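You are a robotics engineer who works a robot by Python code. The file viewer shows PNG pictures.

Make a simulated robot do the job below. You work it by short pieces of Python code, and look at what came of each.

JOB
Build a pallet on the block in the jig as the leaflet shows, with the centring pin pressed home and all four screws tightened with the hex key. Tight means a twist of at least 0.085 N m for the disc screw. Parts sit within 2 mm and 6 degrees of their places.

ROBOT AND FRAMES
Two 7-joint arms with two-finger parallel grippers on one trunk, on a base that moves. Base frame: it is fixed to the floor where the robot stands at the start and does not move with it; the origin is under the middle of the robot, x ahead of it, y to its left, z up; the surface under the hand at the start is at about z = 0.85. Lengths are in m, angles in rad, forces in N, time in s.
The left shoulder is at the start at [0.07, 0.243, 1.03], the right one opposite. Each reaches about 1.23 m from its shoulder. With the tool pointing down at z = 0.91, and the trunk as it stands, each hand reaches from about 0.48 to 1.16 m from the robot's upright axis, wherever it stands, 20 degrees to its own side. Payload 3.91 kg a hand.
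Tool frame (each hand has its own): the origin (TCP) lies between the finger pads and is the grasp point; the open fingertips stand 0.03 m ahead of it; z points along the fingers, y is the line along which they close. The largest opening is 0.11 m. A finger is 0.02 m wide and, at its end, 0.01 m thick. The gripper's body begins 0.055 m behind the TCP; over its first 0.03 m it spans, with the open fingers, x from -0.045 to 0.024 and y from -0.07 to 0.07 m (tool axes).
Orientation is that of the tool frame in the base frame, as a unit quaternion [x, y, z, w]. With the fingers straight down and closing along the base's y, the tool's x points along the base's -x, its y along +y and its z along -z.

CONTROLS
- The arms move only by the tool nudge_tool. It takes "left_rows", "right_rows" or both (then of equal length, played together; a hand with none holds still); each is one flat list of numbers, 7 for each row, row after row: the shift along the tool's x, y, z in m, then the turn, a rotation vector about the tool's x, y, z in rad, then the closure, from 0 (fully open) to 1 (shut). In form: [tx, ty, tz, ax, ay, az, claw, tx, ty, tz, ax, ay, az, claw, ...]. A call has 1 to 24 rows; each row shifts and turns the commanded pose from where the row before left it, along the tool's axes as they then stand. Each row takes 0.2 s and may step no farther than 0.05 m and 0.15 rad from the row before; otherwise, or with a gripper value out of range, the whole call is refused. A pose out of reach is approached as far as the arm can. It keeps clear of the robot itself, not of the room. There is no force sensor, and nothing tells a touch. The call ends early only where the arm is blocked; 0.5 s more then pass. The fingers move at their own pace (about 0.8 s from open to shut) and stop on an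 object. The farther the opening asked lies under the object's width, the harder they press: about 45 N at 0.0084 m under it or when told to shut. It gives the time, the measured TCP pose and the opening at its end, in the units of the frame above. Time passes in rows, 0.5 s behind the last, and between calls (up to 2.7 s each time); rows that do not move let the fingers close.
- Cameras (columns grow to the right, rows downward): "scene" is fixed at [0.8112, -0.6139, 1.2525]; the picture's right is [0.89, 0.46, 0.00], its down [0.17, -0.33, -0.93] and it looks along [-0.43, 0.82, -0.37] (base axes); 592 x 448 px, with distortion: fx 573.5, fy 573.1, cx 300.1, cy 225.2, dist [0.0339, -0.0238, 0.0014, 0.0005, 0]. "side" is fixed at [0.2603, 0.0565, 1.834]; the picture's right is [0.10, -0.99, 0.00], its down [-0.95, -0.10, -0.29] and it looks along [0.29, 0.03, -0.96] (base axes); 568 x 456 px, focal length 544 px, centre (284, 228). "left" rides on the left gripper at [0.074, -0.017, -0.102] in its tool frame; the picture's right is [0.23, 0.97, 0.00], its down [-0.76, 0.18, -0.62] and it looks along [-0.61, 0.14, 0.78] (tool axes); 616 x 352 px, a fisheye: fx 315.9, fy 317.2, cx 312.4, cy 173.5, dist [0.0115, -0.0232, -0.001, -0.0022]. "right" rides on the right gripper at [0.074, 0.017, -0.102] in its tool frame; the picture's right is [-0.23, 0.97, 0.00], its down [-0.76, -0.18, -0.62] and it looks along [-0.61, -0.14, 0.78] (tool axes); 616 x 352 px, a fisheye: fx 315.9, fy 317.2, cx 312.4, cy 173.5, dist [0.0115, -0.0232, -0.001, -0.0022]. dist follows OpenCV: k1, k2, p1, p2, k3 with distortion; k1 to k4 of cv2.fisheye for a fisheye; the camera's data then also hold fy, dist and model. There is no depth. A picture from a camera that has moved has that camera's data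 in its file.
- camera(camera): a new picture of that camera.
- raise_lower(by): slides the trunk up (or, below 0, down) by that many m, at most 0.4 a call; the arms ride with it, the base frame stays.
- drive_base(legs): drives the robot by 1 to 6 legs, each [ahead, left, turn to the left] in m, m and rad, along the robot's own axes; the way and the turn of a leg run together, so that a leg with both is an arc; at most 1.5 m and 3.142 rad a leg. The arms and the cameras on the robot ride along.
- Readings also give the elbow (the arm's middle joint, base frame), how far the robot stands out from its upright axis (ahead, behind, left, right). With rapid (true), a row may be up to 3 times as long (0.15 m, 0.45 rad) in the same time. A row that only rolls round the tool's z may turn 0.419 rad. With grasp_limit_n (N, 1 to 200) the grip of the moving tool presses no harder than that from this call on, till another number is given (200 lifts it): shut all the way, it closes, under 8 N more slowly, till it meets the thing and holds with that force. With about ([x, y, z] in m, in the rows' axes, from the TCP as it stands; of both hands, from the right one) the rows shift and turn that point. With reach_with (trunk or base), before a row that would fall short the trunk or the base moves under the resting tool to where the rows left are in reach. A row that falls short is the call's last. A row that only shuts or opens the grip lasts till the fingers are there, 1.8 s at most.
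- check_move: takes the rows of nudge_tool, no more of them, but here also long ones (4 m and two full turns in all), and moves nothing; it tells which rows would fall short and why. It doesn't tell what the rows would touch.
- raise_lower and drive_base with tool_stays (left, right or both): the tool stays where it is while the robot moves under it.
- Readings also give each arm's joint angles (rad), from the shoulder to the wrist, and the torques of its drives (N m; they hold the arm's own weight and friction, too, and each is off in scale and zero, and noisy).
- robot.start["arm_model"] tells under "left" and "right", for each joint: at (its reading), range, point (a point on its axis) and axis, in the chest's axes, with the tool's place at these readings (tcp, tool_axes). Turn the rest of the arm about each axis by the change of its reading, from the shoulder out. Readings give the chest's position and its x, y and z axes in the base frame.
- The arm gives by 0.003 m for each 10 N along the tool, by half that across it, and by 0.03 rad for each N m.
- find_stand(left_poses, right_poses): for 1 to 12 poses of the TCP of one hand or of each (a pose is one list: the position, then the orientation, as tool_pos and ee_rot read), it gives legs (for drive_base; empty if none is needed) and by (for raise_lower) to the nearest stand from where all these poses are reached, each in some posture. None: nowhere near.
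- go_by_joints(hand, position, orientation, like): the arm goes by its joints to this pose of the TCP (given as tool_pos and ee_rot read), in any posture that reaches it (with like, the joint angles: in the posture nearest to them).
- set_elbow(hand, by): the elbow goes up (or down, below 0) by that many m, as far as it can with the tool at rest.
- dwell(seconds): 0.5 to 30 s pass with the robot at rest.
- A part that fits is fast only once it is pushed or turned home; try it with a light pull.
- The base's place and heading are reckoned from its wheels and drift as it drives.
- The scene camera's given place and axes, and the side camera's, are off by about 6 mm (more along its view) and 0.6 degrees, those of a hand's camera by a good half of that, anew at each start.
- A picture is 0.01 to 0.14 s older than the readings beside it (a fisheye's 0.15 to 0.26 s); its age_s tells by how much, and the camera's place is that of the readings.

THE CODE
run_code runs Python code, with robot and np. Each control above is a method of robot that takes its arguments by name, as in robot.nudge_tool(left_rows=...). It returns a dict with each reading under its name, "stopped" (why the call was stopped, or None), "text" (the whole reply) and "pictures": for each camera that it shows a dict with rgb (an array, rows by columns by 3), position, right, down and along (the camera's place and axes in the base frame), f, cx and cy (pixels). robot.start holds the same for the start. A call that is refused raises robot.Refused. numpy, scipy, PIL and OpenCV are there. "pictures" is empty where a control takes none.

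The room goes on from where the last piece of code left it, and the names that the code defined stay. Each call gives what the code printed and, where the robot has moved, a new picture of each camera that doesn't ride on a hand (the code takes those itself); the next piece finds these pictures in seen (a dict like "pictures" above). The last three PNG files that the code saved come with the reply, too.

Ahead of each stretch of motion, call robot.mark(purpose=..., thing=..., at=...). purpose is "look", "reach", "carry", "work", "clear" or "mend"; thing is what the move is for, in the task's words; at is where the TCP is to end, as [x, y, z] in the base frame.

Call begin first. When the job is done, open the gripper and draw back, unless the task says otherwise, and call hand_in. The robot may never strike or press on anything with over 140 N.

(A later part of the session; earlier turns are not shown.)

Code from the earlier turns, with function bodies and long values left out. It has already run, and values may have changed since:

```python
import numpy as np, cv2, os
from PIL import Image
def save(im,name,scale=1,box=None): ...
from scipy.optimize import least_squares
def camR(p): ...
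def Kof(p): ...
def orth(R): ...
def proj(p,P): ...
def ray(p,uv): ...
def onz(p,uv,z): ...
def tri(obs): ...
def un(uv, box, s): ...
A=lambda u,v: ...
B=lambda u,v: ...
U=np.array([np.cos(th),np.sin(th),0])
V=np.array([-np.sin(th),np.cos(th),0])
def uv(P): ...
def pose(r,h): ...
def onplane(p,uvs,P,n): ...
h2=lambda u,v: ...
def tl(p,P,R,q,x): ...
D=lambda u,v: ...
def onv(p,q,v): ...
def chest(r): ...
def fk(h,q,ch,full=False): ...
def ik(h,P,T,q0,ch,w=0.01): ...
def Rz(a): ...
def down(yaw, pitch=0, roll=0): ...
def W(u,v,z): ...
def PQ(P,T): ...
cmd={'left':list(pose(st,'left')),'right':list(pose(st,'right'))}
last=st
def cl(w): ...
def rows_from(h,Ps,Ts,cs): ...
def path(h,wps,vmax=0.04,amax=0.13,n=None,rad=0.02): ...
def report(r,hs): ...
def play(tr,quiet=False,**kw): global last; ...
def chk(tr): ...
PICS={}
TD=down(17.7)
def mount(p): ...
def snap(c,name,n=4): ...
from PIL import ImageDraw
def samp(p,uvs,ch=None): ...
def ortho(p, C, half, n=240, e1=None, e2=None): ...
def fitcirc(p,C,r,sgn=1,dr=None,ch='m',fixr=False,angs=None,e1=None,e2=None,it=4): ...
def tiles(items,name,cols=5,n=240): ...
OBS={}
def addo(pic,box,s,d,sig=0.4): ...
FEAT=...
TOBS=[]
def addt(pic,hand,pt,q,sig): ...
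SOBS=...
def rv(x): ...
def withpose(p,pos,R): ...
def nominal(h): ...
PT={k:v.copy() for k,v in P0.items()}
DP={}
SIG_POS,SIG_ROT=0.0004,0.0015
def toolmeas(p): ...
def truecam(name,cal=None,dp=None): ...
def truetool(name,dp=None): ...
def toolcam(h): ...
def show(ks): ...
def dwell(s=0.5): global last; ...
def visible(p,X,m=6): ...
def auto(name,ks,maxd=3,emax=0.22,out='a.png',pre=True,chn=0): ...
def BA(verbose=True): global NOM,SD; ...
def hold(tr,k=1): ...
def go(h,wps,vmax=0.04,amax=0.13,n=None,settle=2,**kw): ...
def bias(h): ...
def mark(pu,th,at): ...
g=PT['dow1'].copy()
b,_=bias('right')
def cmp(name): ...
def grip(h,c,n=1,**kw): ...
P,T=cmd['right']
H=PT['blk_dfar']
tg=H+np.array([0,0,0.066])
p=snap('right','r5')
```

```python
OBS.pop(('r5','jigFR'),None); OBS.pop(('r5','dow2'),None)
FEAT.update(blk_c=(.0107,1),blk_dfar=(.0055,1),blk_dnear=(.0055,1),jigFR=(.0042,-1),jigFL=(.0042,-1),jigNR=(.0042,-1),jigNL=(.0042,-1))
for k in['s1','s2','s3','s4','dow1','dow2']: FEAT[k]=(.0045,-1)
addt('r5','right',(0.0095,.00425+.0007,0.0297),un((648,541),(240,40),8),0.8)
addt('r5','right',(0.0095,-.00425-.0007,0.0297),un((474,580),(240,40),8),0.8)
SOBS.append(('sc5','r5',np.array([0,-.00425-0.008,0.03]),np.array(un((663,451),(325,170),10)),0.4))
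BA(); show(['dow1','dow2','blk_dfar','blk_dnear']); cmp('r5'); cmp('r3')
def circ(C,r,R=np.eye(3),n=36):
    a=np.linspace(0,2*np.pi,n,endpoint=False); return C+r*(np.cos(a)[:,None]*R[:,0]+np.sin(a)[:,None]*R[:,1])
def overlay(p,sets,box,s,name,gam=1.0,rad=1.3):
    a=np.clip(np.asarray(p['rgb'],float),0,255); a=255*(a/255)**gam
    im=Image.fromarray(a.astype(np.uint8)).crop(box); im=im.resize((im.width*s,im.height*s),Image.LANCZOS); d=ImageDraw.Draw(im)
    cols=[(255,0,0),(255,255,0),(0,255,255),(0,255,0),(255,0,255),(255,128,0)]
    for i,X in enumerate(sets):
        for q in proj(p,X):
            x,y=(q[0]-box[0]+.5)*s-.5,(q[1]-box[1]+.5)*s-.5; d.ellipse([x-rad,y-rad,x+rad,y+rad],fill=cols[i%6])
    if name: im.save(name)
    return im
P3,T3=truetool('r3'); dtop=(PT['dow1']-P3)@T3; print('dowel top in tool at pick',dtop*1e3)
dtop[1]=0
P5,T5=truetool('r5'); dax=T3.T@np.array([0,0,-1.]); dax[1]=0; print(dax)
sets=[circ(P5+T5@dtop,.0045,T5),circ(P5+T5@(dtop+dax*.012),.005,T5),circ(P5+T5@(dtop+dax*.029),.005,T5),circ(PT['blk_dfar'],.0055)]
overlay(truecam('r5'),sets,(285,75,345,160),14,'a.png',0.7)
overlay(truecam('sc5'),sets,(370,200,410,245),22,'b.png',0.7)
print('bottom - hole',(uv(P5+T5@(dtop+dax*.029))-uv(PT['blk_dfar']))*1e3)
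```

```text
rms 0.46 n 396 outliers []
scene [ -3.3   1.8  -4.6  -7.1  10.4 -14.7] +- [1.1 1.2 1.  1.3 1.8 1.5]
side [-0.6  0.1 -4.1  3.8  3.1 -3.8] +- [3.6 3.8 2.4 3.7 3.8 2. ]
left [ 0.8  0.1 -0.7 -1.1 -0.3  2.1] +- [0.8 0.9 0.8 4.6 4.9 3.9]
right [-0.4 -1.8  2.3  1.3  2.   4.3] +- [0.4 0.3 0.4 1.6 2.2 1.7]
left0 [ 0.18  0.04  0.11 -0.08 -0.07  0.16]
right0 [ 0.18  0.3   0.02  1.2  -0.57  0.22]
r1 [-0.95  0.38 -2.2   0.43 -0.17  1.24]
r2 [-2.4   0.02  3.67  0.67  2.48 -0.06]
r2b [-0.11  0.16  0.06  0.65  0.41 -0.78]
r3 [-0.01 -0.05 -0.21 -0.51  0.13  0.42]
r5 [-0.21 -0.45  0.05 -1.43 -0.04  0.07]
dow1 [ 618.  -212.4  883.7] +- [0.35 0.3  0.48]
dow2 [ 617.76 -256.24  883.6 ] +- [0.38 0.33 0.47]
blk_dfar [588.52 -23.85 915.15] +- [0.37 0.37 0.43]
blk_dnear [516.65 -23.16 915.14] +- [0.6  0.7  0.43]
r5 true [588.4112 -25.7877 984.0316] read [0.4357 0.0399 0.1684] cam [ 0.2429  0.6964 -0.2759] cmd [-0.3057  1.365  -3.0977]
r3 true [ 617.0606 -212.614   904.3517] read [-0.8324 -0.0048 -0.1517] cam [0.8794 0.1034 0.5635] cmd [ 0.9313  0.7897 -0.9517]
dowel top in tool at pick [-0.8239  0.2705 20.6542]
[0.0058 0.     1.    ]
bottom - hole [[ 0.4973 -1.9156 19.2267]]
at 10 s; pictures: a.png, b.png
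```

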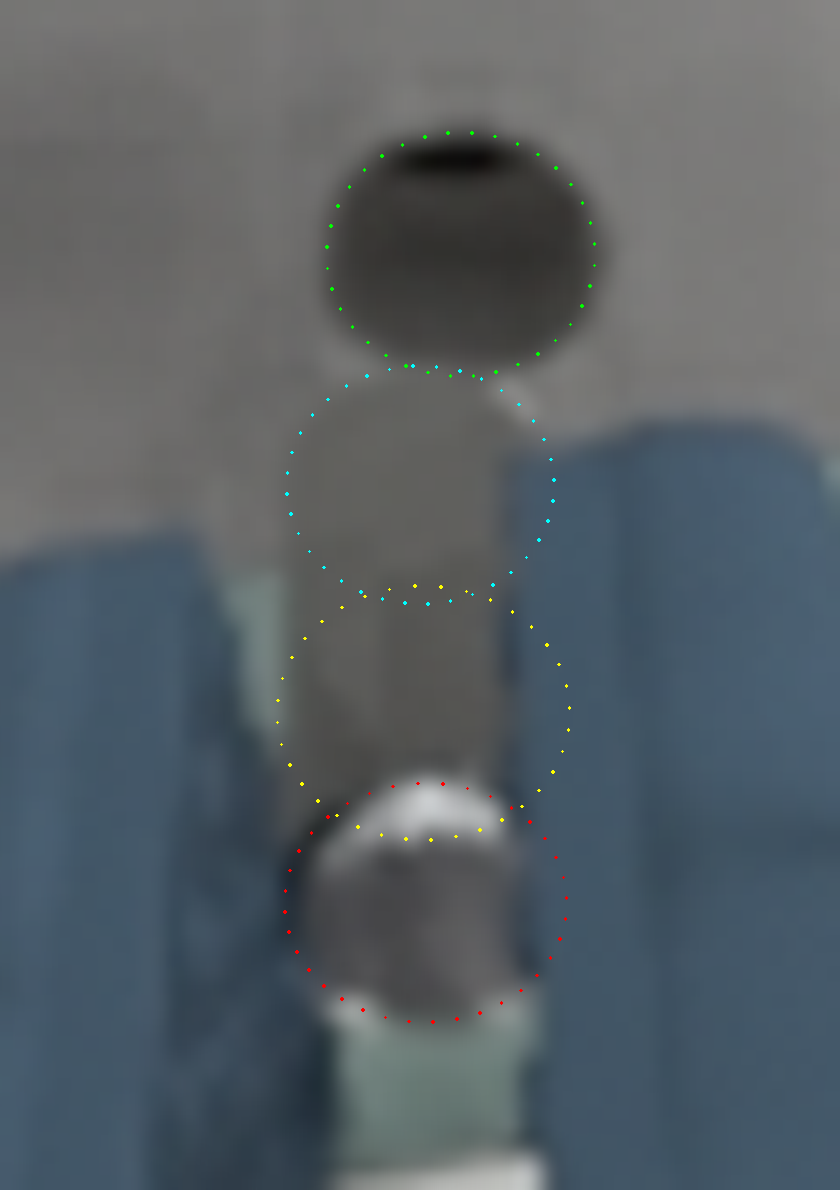

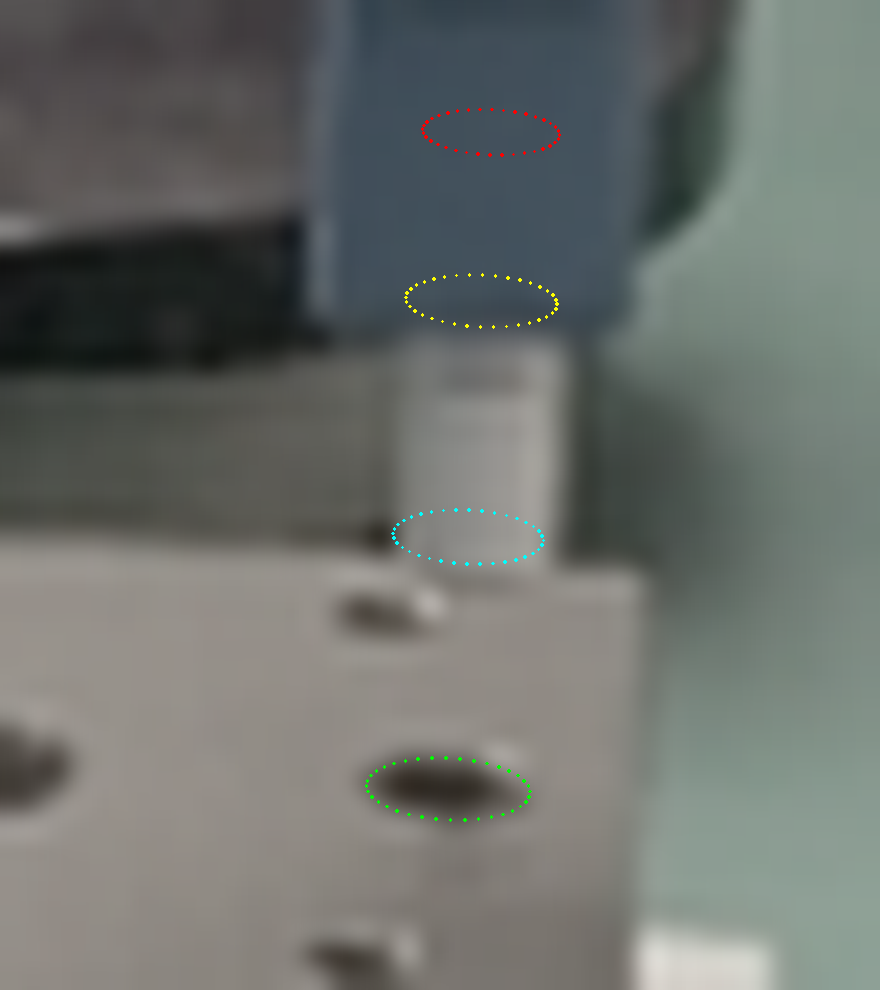

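```python
dbot=dtop+dax*.029+np.array([-0.0004,0,0])
def locate(name,ks,out=None,maxd=5):
    """pose of one picture from known points (points fixed)"""
    DP[name]=np.zeros(6)
    for rep in range(2):
        it=auto(name,ks,maxd=maxd,out=out if rep else None)
        L=[(k,OBS[(name,k)]) for k in ks if (name,k) in OBS]
        if not L: print('no features'); break
        X=np.array([PT[k] for k,_ in L]); Q=np.array([o[0] for _,o in L]); Sg=np.array([o[1] for _,o in L])[:,None]
        f=lambda d:np.r_[((proj(truecam(name,dp=d),X)-Q)/Sg).ravel(),d/np.r_[[SIG_POS]*3,[SIG_ROT]*3]/1.5]
        s=least_squares(f,np.zeros(6),x_scale=1e-3,loss='soft_l1',f_scale=2.0); DP[name]=s.x
    print('located',name,[k for k,_ in L],'res',np.round(np.abs(s.fun[:-6]).max(),1),'dp',np.round(s.x*1e3,2))
    return truetool(name)
BLK=['blk_c','blk_dfar','blk_dnear','blk_sFL','blk_sFR','blk_sNL','blk_sNR']; JIG=['jigFL','jigFR','jigNL','jigNR']
d=PT['blk_dfar']+[0,0,.0025]-(P5+T5@dbot); print(uv(d)*1e3)
r=go('right',[(cmd['right'][0]+d,None)],n=3)
snap('right','r6'); snap('scene','sc6')
P6,T6=locate('r6',['blk_c','blk_sFL','blk_sFR','jigFL'])
print('bottom - hole',(uv(P6+T6@dbot)-uv(PT['blk_dfar']))*1e3)
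sets=[circ(P6+T6@dtop,.0045,T6),circ(P6+T6@dbot,.005,T6),circ(PT['blk_dfar'],.0055)]
overlay(truecam('r6'),sets,(285,85,345,160),14,'a.png',0.6)
overlay(truecam('sc6'),sets,(370,205,410,245),22,'b.png',0.7)
```

```text
[[ -0.8973   1.9171 -16.7263]]
right uvz [ 0.5863 -0.0227  0.9656] err mm [-0.9 -0.2  1.4] rot err deg [ 0.13 -0.1  -0.21] w 0.0085 q [ 1.82  0.26 -1.55  1.97 -1.33  1.55 -1.74] tq [40.32, 1.8, 25.17, -2.97, -0.07, 0.06, -0.08]
located r6 ['blk_c', 'blk_sFL', 'blk_sFR', 'jigFL'] res 0.6 dp [ 1.26  0.48  0.76 -0.22 -0.16  1.18]
bottom - hole [[0.0937 0.56   1.1696]]
at 11 s; pictures: scene, side, a.png, b.png
```

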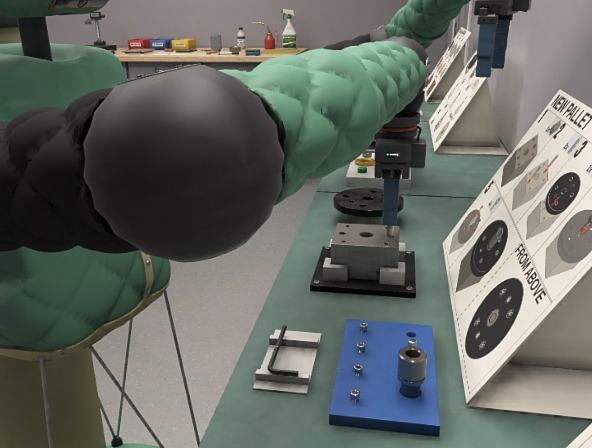

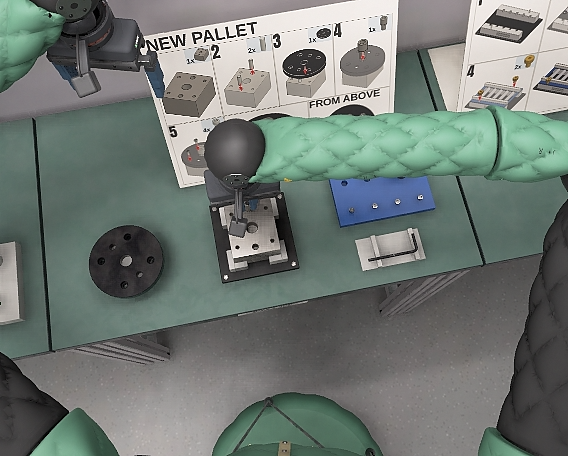

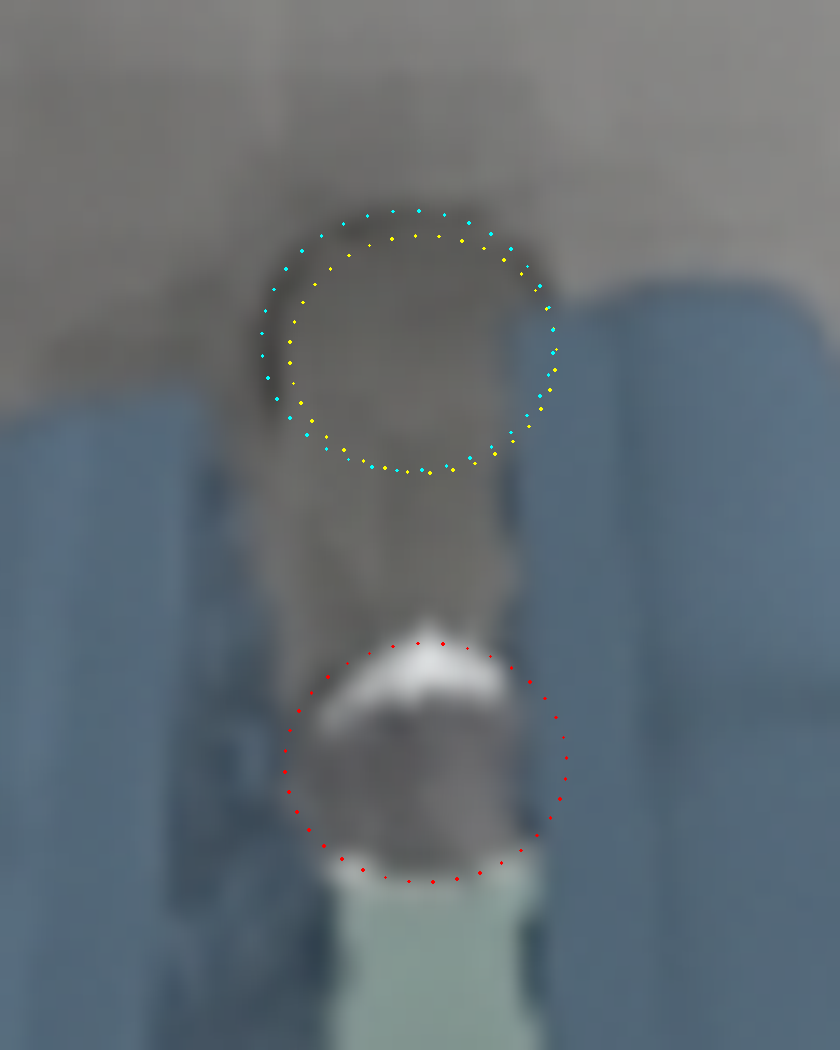

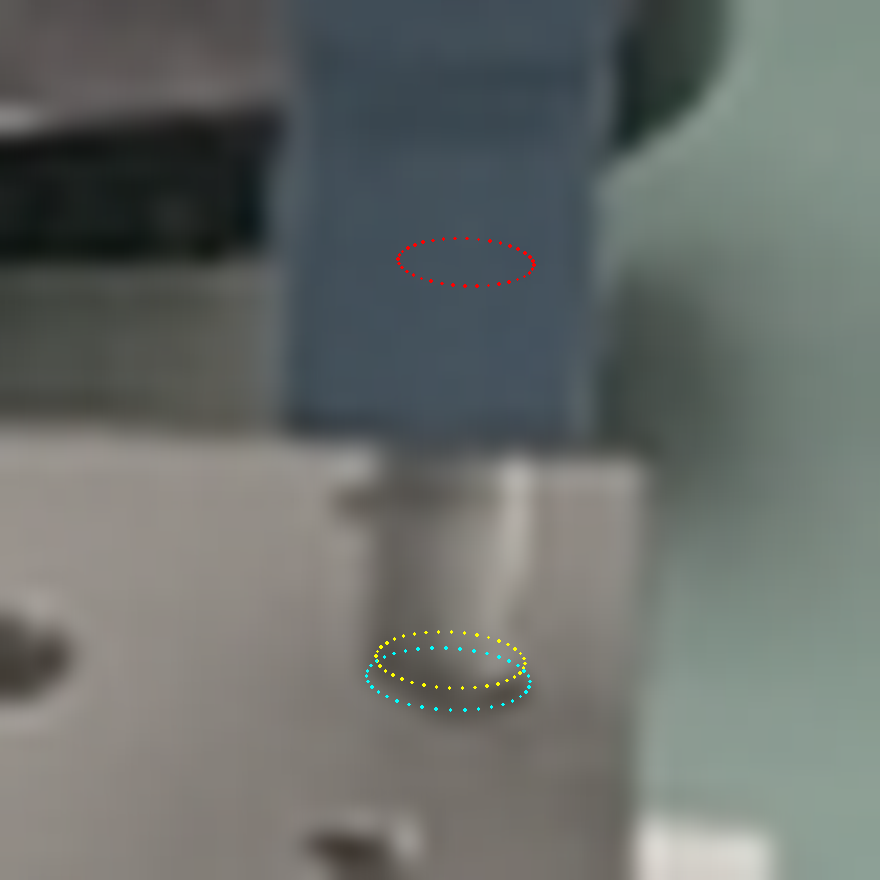

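```python
P=cmd['right'][0]; dz=0.9468-P6[2]
r=go('right',[(P-0.0004*V+[0,0,-0.003],None),(P-0.0004*V+[0,0,dz],None)],vmax=0.006)
snap('right','r7'); snap('scene','sc7')
P7,T7=locate('r7',['blk_c','blk_sFL','blk_sFR','jigFL'])
print('tcp',uv(P7)*1e3,'bottom - hole',(uv(P7+T7@dbot)-uv(PT['blk_dfar']))*1e3)
sets=[circ(P7+T7@dtop,.0045,T7),circ(PT['blk_dfar'],.0055)]
overlay(truecam('r7'),sets,(285,85,345,160),14,'a.png',0.6)
```

```text
right uvz [ 0.5866 -0.0244  0.9481] err mm [-0.7 -1.5  3.1] rot err deg [ 0.15 -0.21 -0.21] w 0.0085 q [ 1.8   0.26 -1.57  1.98 -1.35  1.54 -1.74] tq [40.99, 1.31, 24.99, -2.03, 0.39, 0.16, -0.19]
located r7 ['blk_c', 'blk_sFL', 'blk_sFR', 'jigFL'] res 0.6 dp [ 0.15  1.06 -0.17  0.    0.94 -0.36]
tcp [[587.6631 -23.7576 947.6321]] bottom - hole [[  0.3143   0.2004 -17.1695]]
at 12 s; pictures: scene, side, a.png
```

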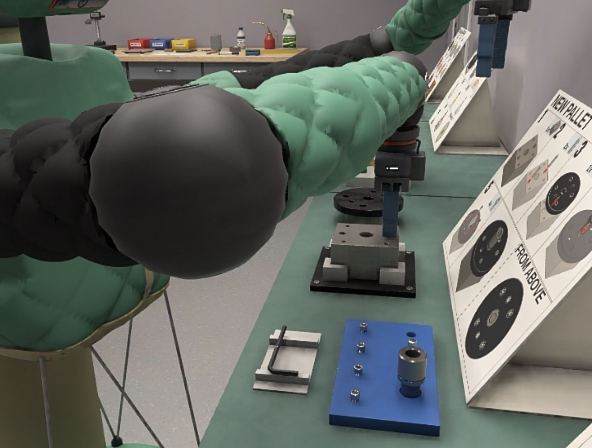

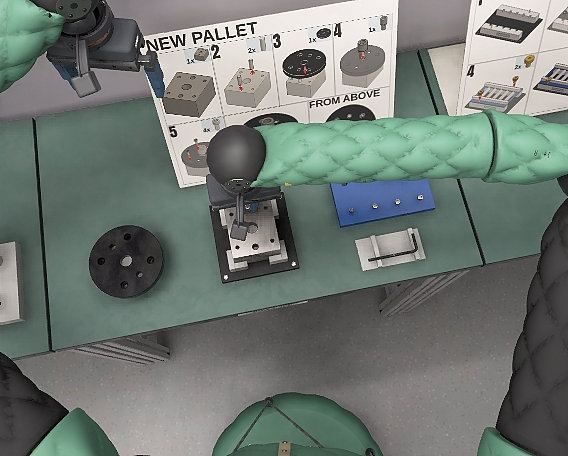

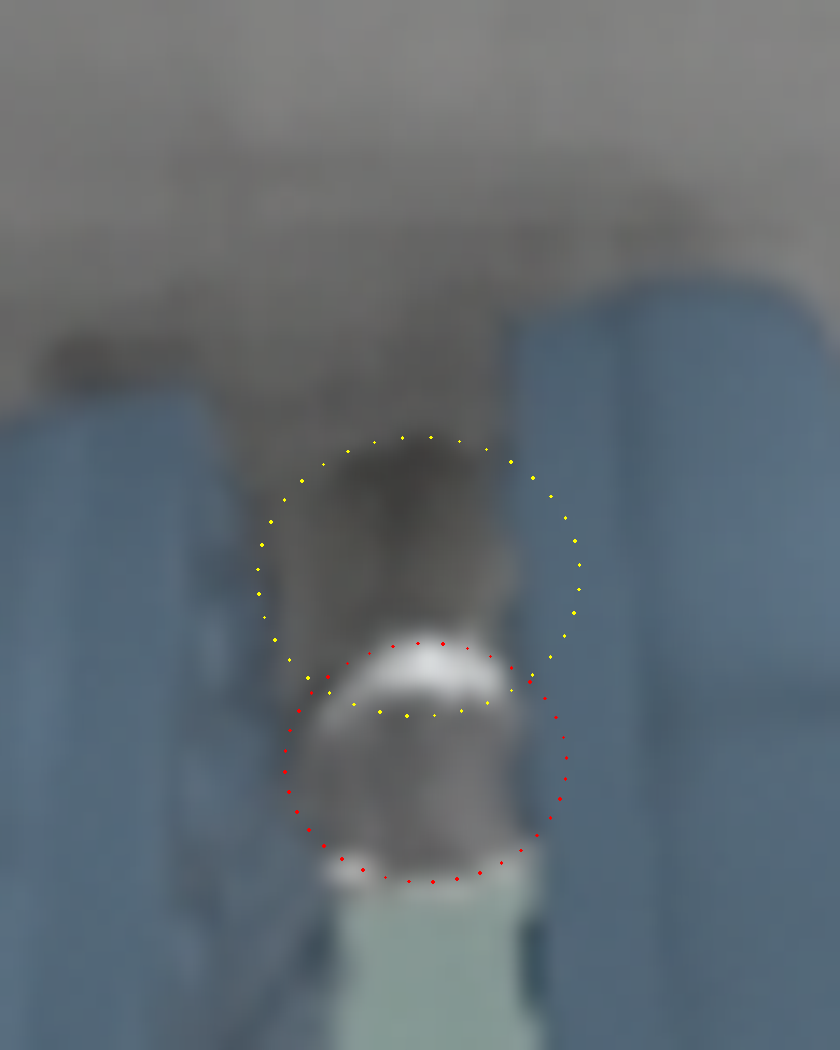

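```python
P=cmd['right'][0]
mark('work','first dowel',P7+[0,0,-0.002])
r=go('right',[(P+[0,0,-0.0025],None)],n=2)
snap('right','r8')
P8,T8=locate('r8',['blk_c','blk_sFL','blk_sFR','jigFL'])
print('tcp',uv(P8)*1e3)
im1=overlay(truecam('r8'),[circ(P8+T8@dtop,.0045,T8),circ(PT['blk_dfar'],.0055)],(285,95,345,160),10,None,0.6)
mark('clear','first dowel',P8)
r=grip('right',cl(0.024),n=3)
snap('right','r9'); P9,T9=locate('r9',['blk_c','blk_sFL','blk_sFR','jigFL'])
im2=overlay(truecam('r9'),[circ(PT['blk_dfar']+[0,0,.010],.0045),circ(PT['blk_dfar'],.0055)],(285,95,345,160),10,None,0.6)
def hcat(ims,name):
    o=Image.new('RGB',(sum(i.width for i in ims),max(i.height for i in ims))); x=0
    for i in ims: o.paste(i,(x,0)); x+=i.width
    o.save(name)
hcat([im1,im2],'a.png')
```

```text
right uvz [ 0.5874 -0.0238  0.947 ] err mm [ 0.2 -0.9  4.5] rot err deg [ 0.02 -0.11 -0.21] w 0.0085 q [ 1.8   0.26 -1.57  1.97 -1.35  1.54 -1.74] tq [40.05, 0.91, 23.09, -2.6, 0.04, 0.0, -0.13]
located r8 ['blk_c', 'blk_sFL', 'blk_sFR', 'jigFL'] res 0.6 dp [ 0.74 -0.07 -0.27  0.84  0.62  0.88]
tcp [[587.8116 -23.7343 946.    ]]
right uvz [ 0.5874 -0.0229  0.9454] err mm [0.1 0.  2.9] rot err deg [-0.    0.   -0.21] w 0.0235 q [ 1.8   0.26 -1.57  1.97 -1.35  1.54 -1.74] tq [40.47, 1.24, 24.33, -2.92, -0.16, -0.08, -0.05]
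located r9 ['blk_c', 'blk_sFL', 'blk_sFR', 'jigFL'] res 0.9 dp [ 0.58  0.44 -0.04 -0.64 -1.01  2.33]
at 14 s; pictures: scene, side, a.png
```

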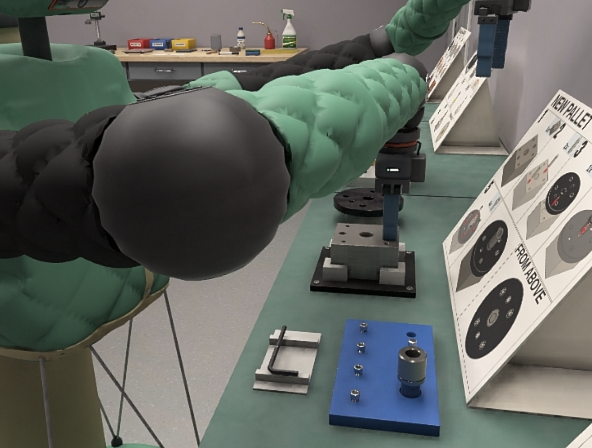

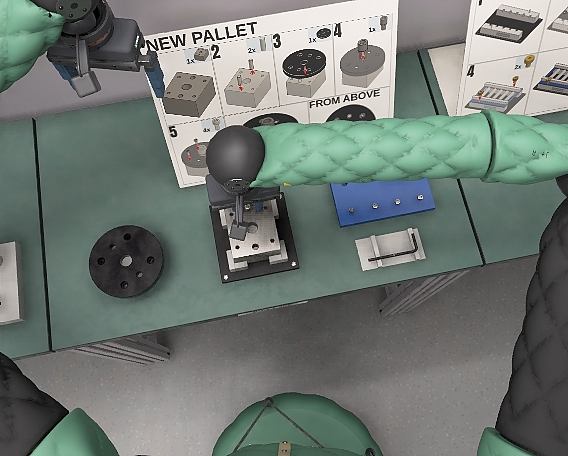

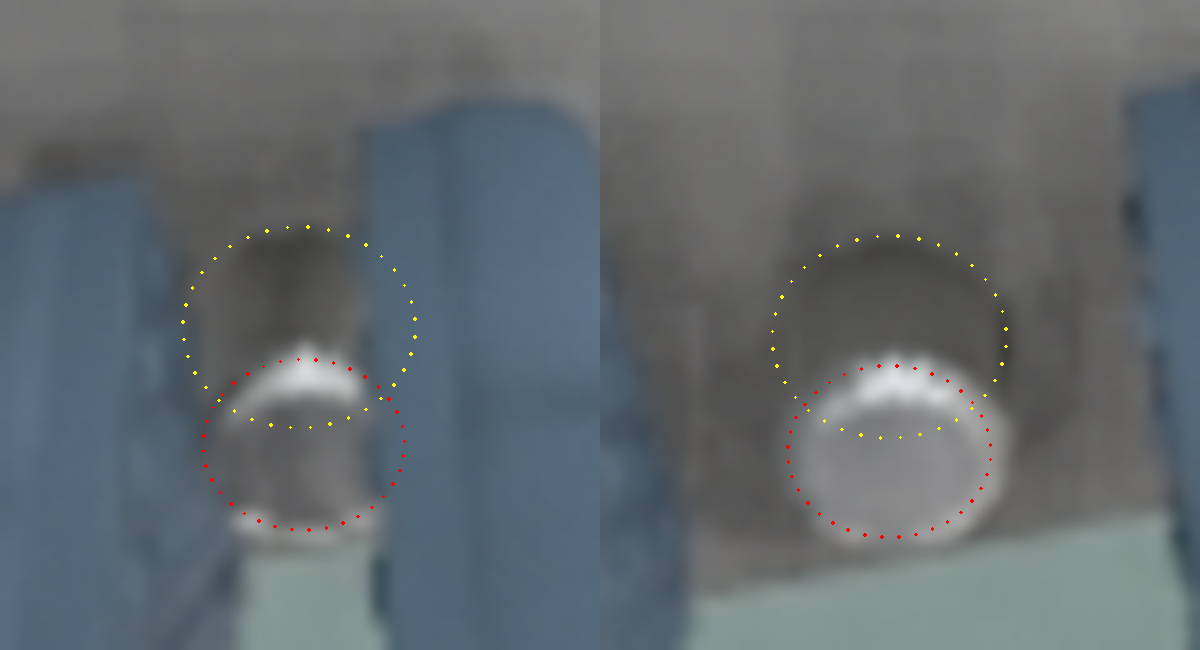

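```python
for k in list(OBS):
    if k[0] in('r9',): OBS.pop(k)
P=cmd['right'][0]
g=PT['dow2'].copy(); g[2]=0.9048
gc=g+W(.0007,.0008,-.0012)
mark('reach','second dowel',g)
r=go('right',[(P+[0,0,0.025],None),(P+[0,0,0.04]-0.04*V,None),(gc+[0,0,0.065]+0.04*V,None),(gc+[0,0,0.03],None),(gc,None)],vmax=0.035)
snap('right','r10')
P10,T10=locate('r10',['jigFR','s2','s3','s4','pin','dow2'],out='b.png')
dtop=(PT['dow2']-P10)@T10; print('dowel top in tool',dtop*1e3)
overlay(truecam('r10'),[circ(PT['dow2'],.0045)],(260,80,370,180),8,'a.png',0.7)
```

```text
right uvz [ 0.6168 -0.2561  0.907 ] err mm [-1.6 -0.6  3.4] rot err deg [-0.    0.   -0.21] w 0.0235 q [ 1.73  0.65 -1.61  2.02 -1.44  1.56 -2.08] tq [40.31, -1.3, 25.48, -2.18, 0.15, 0.1, -0.08]
located r10 ['jigFR', 's3', 's4', 'pin', 'dow2'] res 1.5 dp [ 0.15  0.88  0.13 -1.2  -1.09  0.32]
dowel top in tool [-0.198  -1.1254 22.326 ]
at 17 s; pictures: scene, side, b.png, a.png
```

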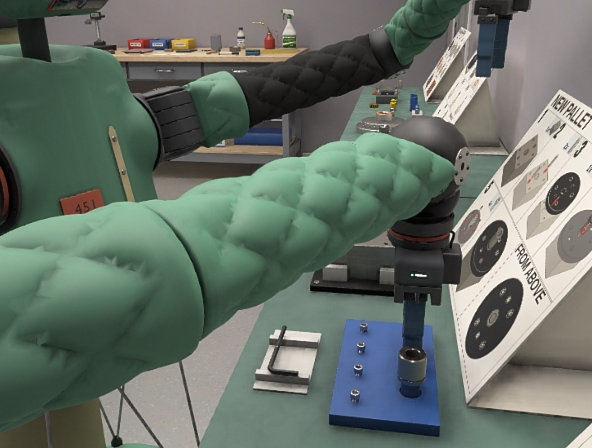

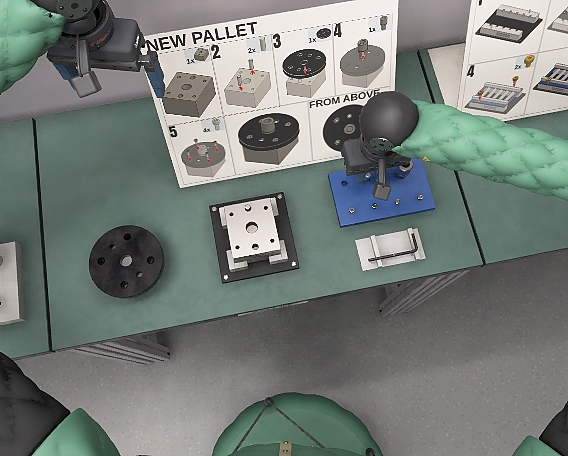

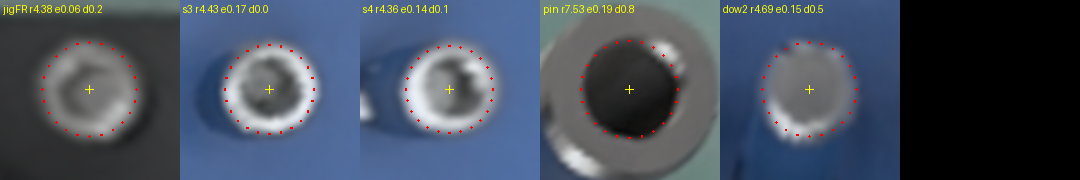

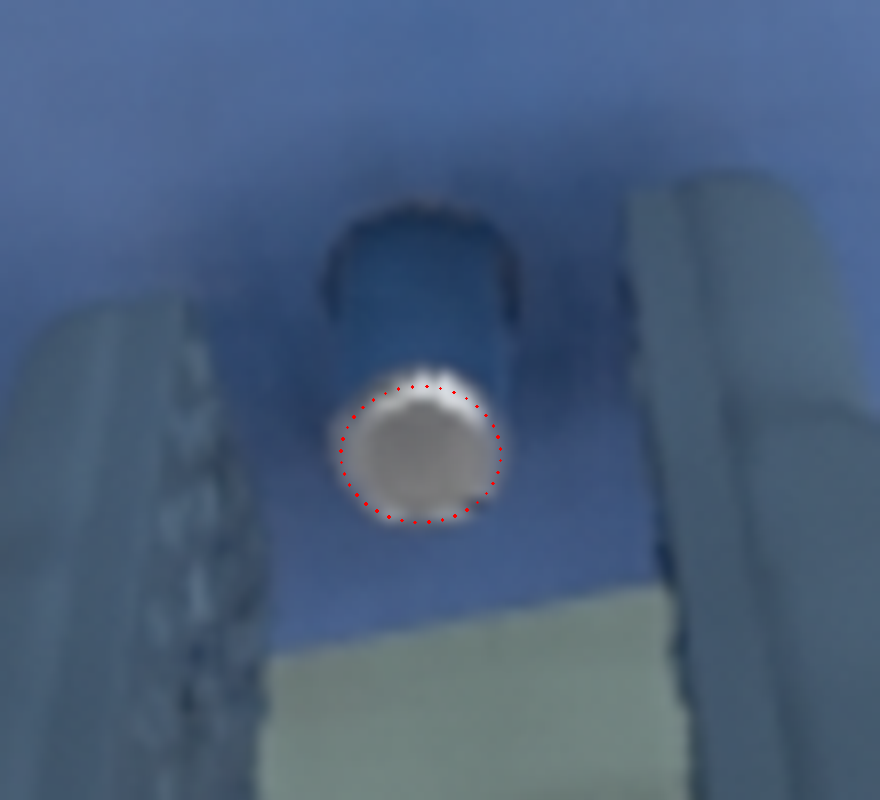

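```python
P=cmd['right'][0]
r=play({'right':(np.array([P-0.0008*V]*4),np.array([TD]*4),np.array([1.,1,1,1]))})
snap('right','r11'); P11,T11=locate('r11',['jigFR','s3','s4','pin'])
dtop=(PT['dow2']-P11)@T11; print('dowel top in tool',dtop*1e3); dtop[1]=0; dax=T11.T@np.array([0,0,-1.]); dax[1]=0
P=cmd['right'][0]
H=PT['blk_dnear']; tg=H+np.array([0,0,0.0660])
mark('carry','second dowel',H+np.array([0,0,0.032]))
r=go('right',[(P+[0,0,0.03],None),(P+[0,0,0.075]+0.02*V-0.01*U,None),(tg+[0,0,0.016]-0.04*V+0.01*U,None),(tg,None)],vmax=0.035)
p=snap('right','r12'); snap('scene','sc12')
P12,T12=locate('r12',['blk_dnear','blk_sFL','blk_sFR','blk_sNL','blk_sNR']+JIG,out='c.png')
dbot=dtop+dax*.029
sets=[circ(P12+T12@dtop,.0045,T12),circ(P12+T12@dbot,.005,T12),circ(PT['blk_dnear'],.0055),circ(PT['blk_dnear']-[0,0,.02],.0055)]
overlay(truecam('r12'),sets,(285,70,345,160),12,'a.png',0.6)
overlay(truecam('sc12'),sets[:3]+[circ(PT['blk_dfar']+[0,0,.0102],.0045)],(325,195,410,250),14,'b.png',0.7)
print('bottom - hole',(uv(P12+T12@dbot)-uv(PT['blk_dnear']))*1e3)
```

```text
right uvz [ 0.618  -0.256   0.9056] err mm [-0.4  0.2  2. ] rot err deg [ 0.04 -0.23 -0.21] w 0.0088 q [ 1.73  0.65 -1.61  2.02 -1.44  1.56 -2.08] tq [41.18, -1.47, 25.35, -1.29, -0.2, 0.01, -0.08]
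located r11 ['jigFR', 's3', 's4', 'pin'] res 0.6 dp [-0.41  0.59  0.01  0.52 -0.24 -0.39]
dowel top in tool [ 0.2526  0.0753 22.1758]
right uvz [ 0.5188 -0.0229  0.9854] err mm [2.1 0.2 4.3] rot err deg [-0.06 -0.36 -0.32] w 0.0088 q [ 1.87  0.29 -1.52  2.1  -1.27  1.54 -1.63] tq [38.24, 1.45, 23.61, -3.6, -0.13, 0.02, -0.14]
located r12 ['blk_dnear', 'blk_sFL', 'blk_sNL', 'blk_sNR', 'jigFL', 'jigNR'] res 1.9 dp [ 0.41 -1.2  -0.46  3.09  0.95  2.91]
bottom - hole [[ 1.9172 -1.0588 18.0373]]
at 21 s; pictures: scene, side, c.png, a.png, b.png
```

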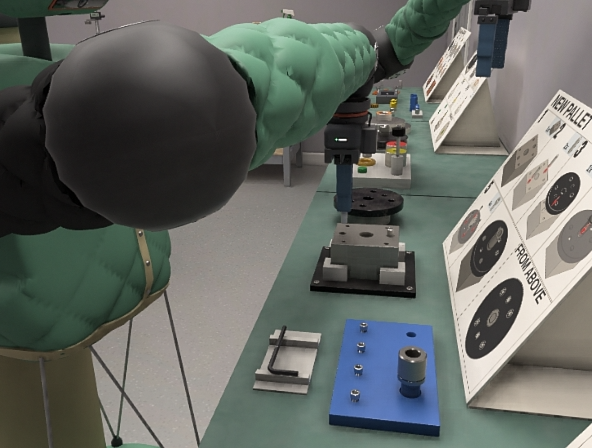

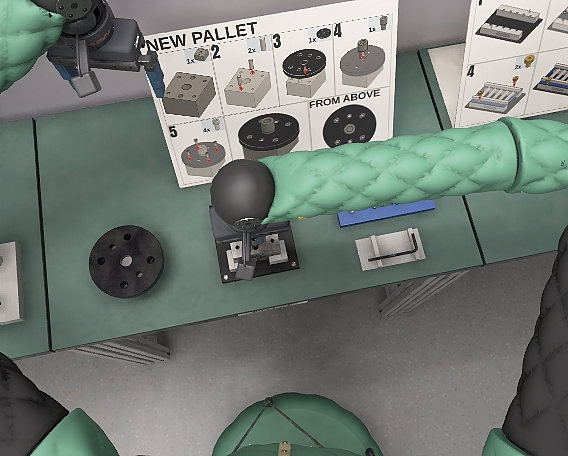

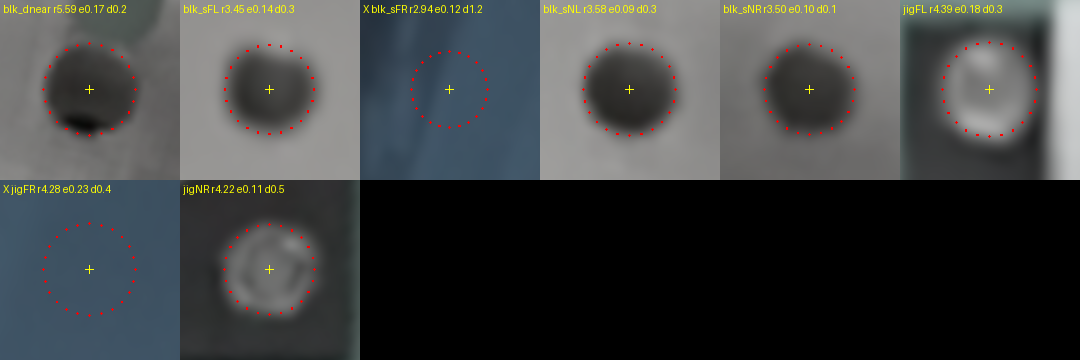

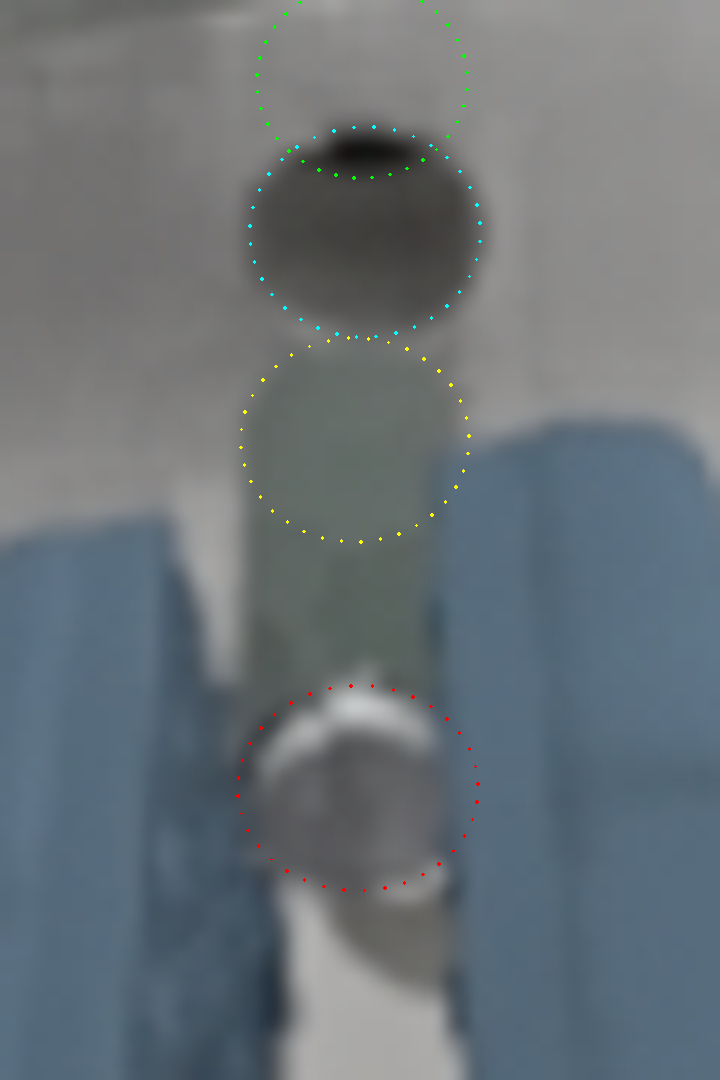

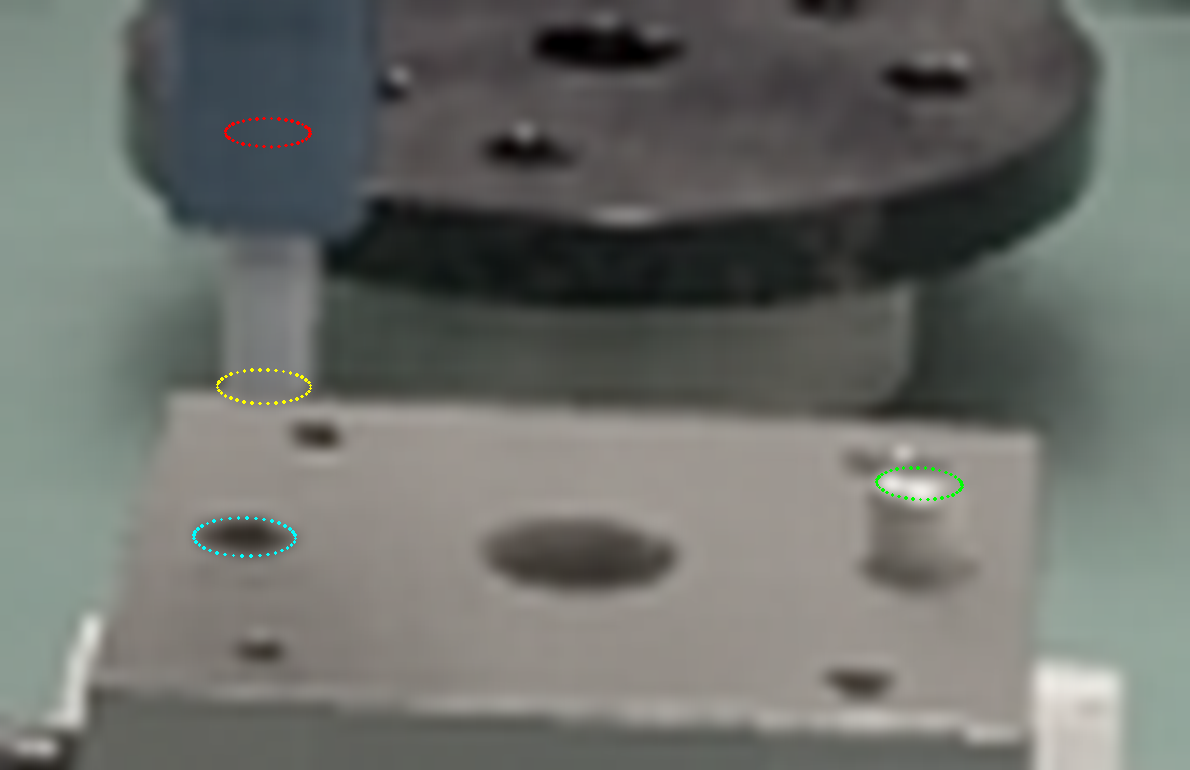

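```python
OBS.pop(('r12','blk_dnear'),None)
for k in list(OBS):
    if k[0] in('r7','r8','r11'): OBS.pop(k)
p=truecam('r12'); C,r_,e=fitcirc(p,PT['blk_dnear'],.0055,1,ch=0,angs=np.r_[50:310:7.5]); OBS[('r12','blk_dnear')]=(proj(p,C)[0],0.25)
BA(); show(BLK)
P12,T12=truetool('r12'); P11,T11=locate('r11',['jigFR','s3','s4','pin'])
dtop=(PT['dow2']-P11)@T11; dtop[1]=0; dbot=dtop+dax*.029+np.array([-0.0004,0,0])
print('bottom - hole',(uv(P12+T12@dbot)-uv(PT['blk_dnear']))*1e3); cmp('r12')
# aim with the lag seen on slow descents
tgt=PT['blk_dnear']+[0,0,.003]-TD@dbot
r=go('right',[(tgt+W(.0003,.0003,-.0018),None)],n=3)
snap('right','r13'); snap('scene','sc13')
P13,T13=locate('r13',['blk_sFL','blk_sNL','blk_sNR','jigFL','jigNR']); cmp('r13')
print('bottom - hole',(uv(P13+T13@dbot)-uv(PT['blk_dnear']))*1e3)
sets=[circ(P13+T13@dtop,.0045,T13),circ(P13+T13@dbot,.005,T13),circ(PT['blk_dnear'],.0055)]
hcat([overlay(truecam('r13'),sets,(285,85,345,160),11,None,0.6),overlay(truecam('sc13'),sets,(328,200,360,242),20,None,0.7)],'a.png')
```

```text
rms 0.49 n 444 outliers []
scene [ -2.8   1.4  -4.1  -7.5  11.4 -14.3] +- [0.9 1.1 1.  1.2 1.7 1.2]
side [-1.3  2.1 -2.8  1.8  3.2 -3.9] +- [3.5 3.6 2.2 3.5 3.7 1.7]
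left [ 0.8  0.1 -0.7 -1.1 -0.3  2.1] +- [0.8 0.9 0.8 4.6 4.9 3.9]
right [-0.3 -1.3  1.6  2.6  2.   3.8] +- [0.3 0.3 0.3 1.4 1.9 1.4]
r1 [-1.16  0.18 -2.08  0.87  0.19  1.15]
r2 [-2.59 -0.22  3.63  1.19  2.61 -0.06]
r2b [-0.3  -0.04  0.02  0.77  0.62 -0.82]
r3 [-0.21 -0.3  -0.3  -0.22  0.35  0.25]
r5 [-0.54 -0.41 -0.12 -1.31  0.02 -0.29]
r6 [ 0.9   0.49  0.53  0.11 -0.58  0.38]
r10 [ 0.02  0.5   0.03 -0.25 -0.32  0.29]
r12 [-0.22 -0.58 -0.32 -0.47  0.51  0.1 ]
blk_c [552.25 -23.1  915.17] +- [0.3  0.27 0.39]
blk_dfar [588.17 -23.58 915.18] +- [0.31 0.28 0.39]
blk_dnear [516.53 -22.59 915.18] +- [0.33 0.32 0.39]
blk_sFL [583.51   7.46 915.17] +- [0.32 0.29 0.39]
blk_sFR [582.85 -54.34 915.17] +- [0.3  0.26 0.39]
blk_sNL [521.69   8.37 915.17] +- [0.32 0.32 0.39]
blk_sNR [520.98 -53.68 915.17] +- [0.32 0.3  0.39]
located r11 ['jigFR', 's3', 's4', 'pin'] res 0.5 dp [-0.59  0.36  0.02  0.63  0.06 -0.5 ]
bottom - hole [[ 2.0488 -0.8814 18.0925]]
r12 true [518.2089 -23.3376 984.7528] read [0.5832 0.4229 0.6472] cam [ 0.1957  0.547  -0.0006] cmd [-1.5592  0.1814 -3.6086]
right uvz [ 0.5179 -0.025   0.9707] err mm [ 1.2 -2.8  2.8] rot err deg [-0.06 -0.36 -0.32] w 0.0088 q [ 1.85  0.29 -1.54  2.11 -1.3   1.53 -1.62] tq [38.83, 0.68, 23.6, -3.91, 0.07, 0.15, -0.13]
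located r13 ['blk_sFL', 'blk_sNL', 'blk_sNR', 'jigFL', 'jigNR'] res 1.7 dp [ 0.16  1.25  0.78  2.26  0.65 -0.74]
r13 true [517.9171 -23.2997 971.2384] read [-0.0149 -1.7453 -0.5384] cam [-1.0587 -0.5452 -1.0245] cmd [-1.2071  1.0147 -3.3767]
bottom - hole [[ 1.7783 -0.7125  4.5781]]
at 23 s; pictures: scene, side, a.png
```

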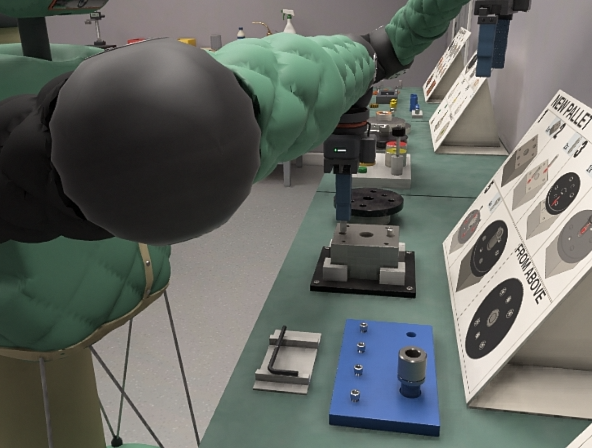

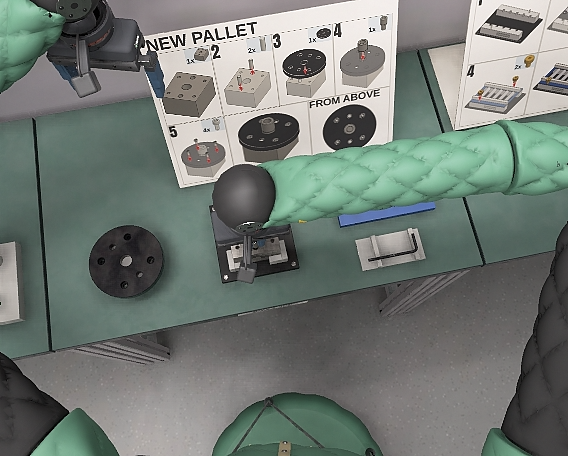

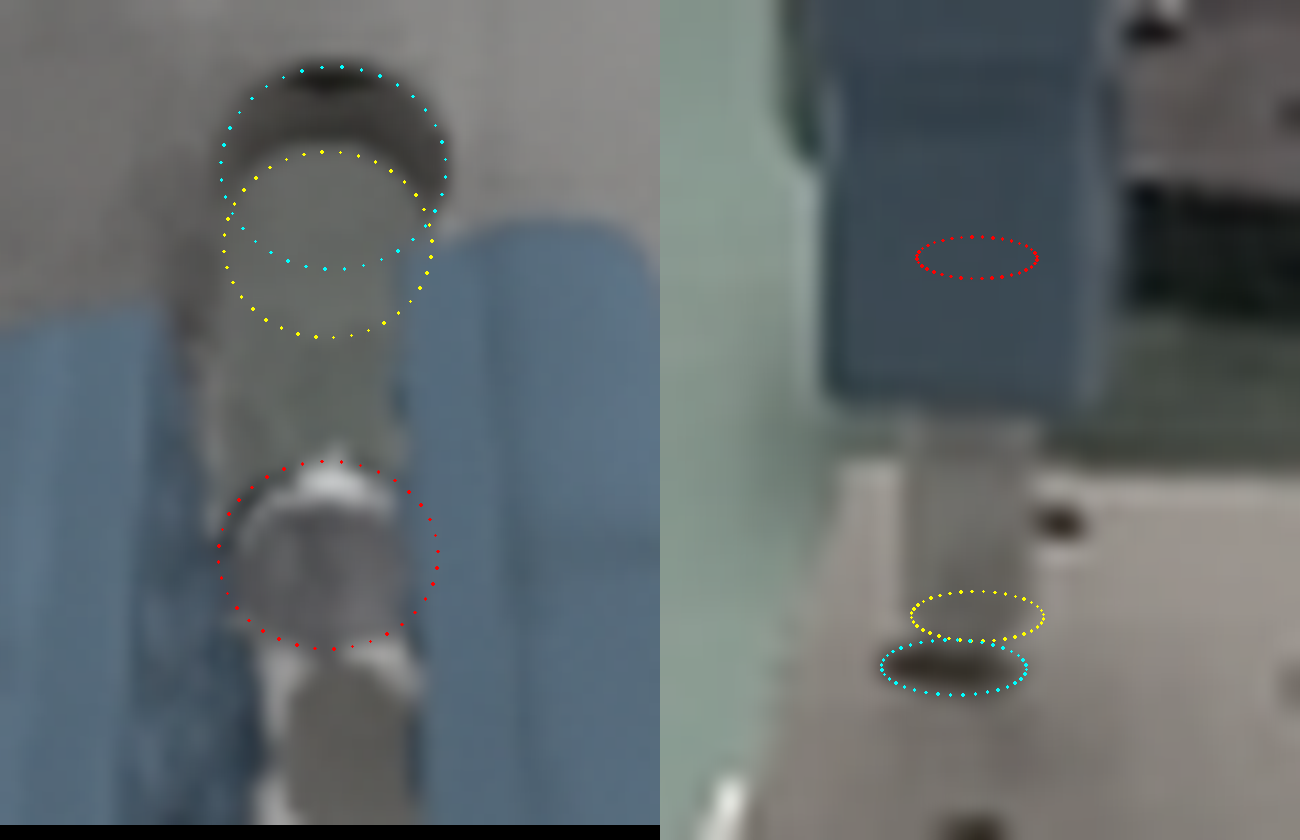

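```python
dbot=dbot+np.array([0.0006,0,0])
P=cmd['right'][0]
r=go('right',[(P+W(-.0012,.0006,-.0036),None)],n=2)
snap('right','r14'); snap('scene','sc14')
P14,T14=locate('r14',['blk_sFL','blk_sNL','blk_sNR','jigFL','jigNR']); cmp('r14')
print('bottom - hole',(uv(P14+T14@dbot)-uv(PT['blk_dnear']))*1e3)
sets=[circ(P14+T14@dtop,.0045,T14),circ(P14+T14@dbot,.005,T14),circ(PT['blk_dnear'],.0055)]
hcat([overlay(truecam('r14'),sets,(285,85,345,160),11,None,0.6),overlay(truecam('sc14'),sets,(328,200,360,242),20,None,0.7)],'a.png')
```

```text
right uvz [ 0.5156 -0.0217  0.967 ] err mm [ 0.1 -0.   2.7] rot err deg [-0.06 -0.36 -0.32] w 0.0088 q [ 1.85  0.29 -1.54  2.12 -1.3   1.52 -1.62] tq [38.31, 1.02, 23.56, -3.6, -0.05, 0.0, -0.04]
located r14 ['blk_sFL', 'blk_sNL', 'blk_sNR', 'jigFL', 'jigNR'] res 0.9 dp [ 0.64  0.28 -0.01 -0.24  0.61  0.55]
r14 true [516.7757 -22.2716 967.2842] read [-1.1619  0.5812 -0.2842] cam [-0.2207 -0.7197  0.2989] cmd [-1.2656  0.5866 -3.0225]
bottom - hole [[-0.0049  0.2216  0.621 ]]
at 24 s; pictures: scene, side, a.png
```

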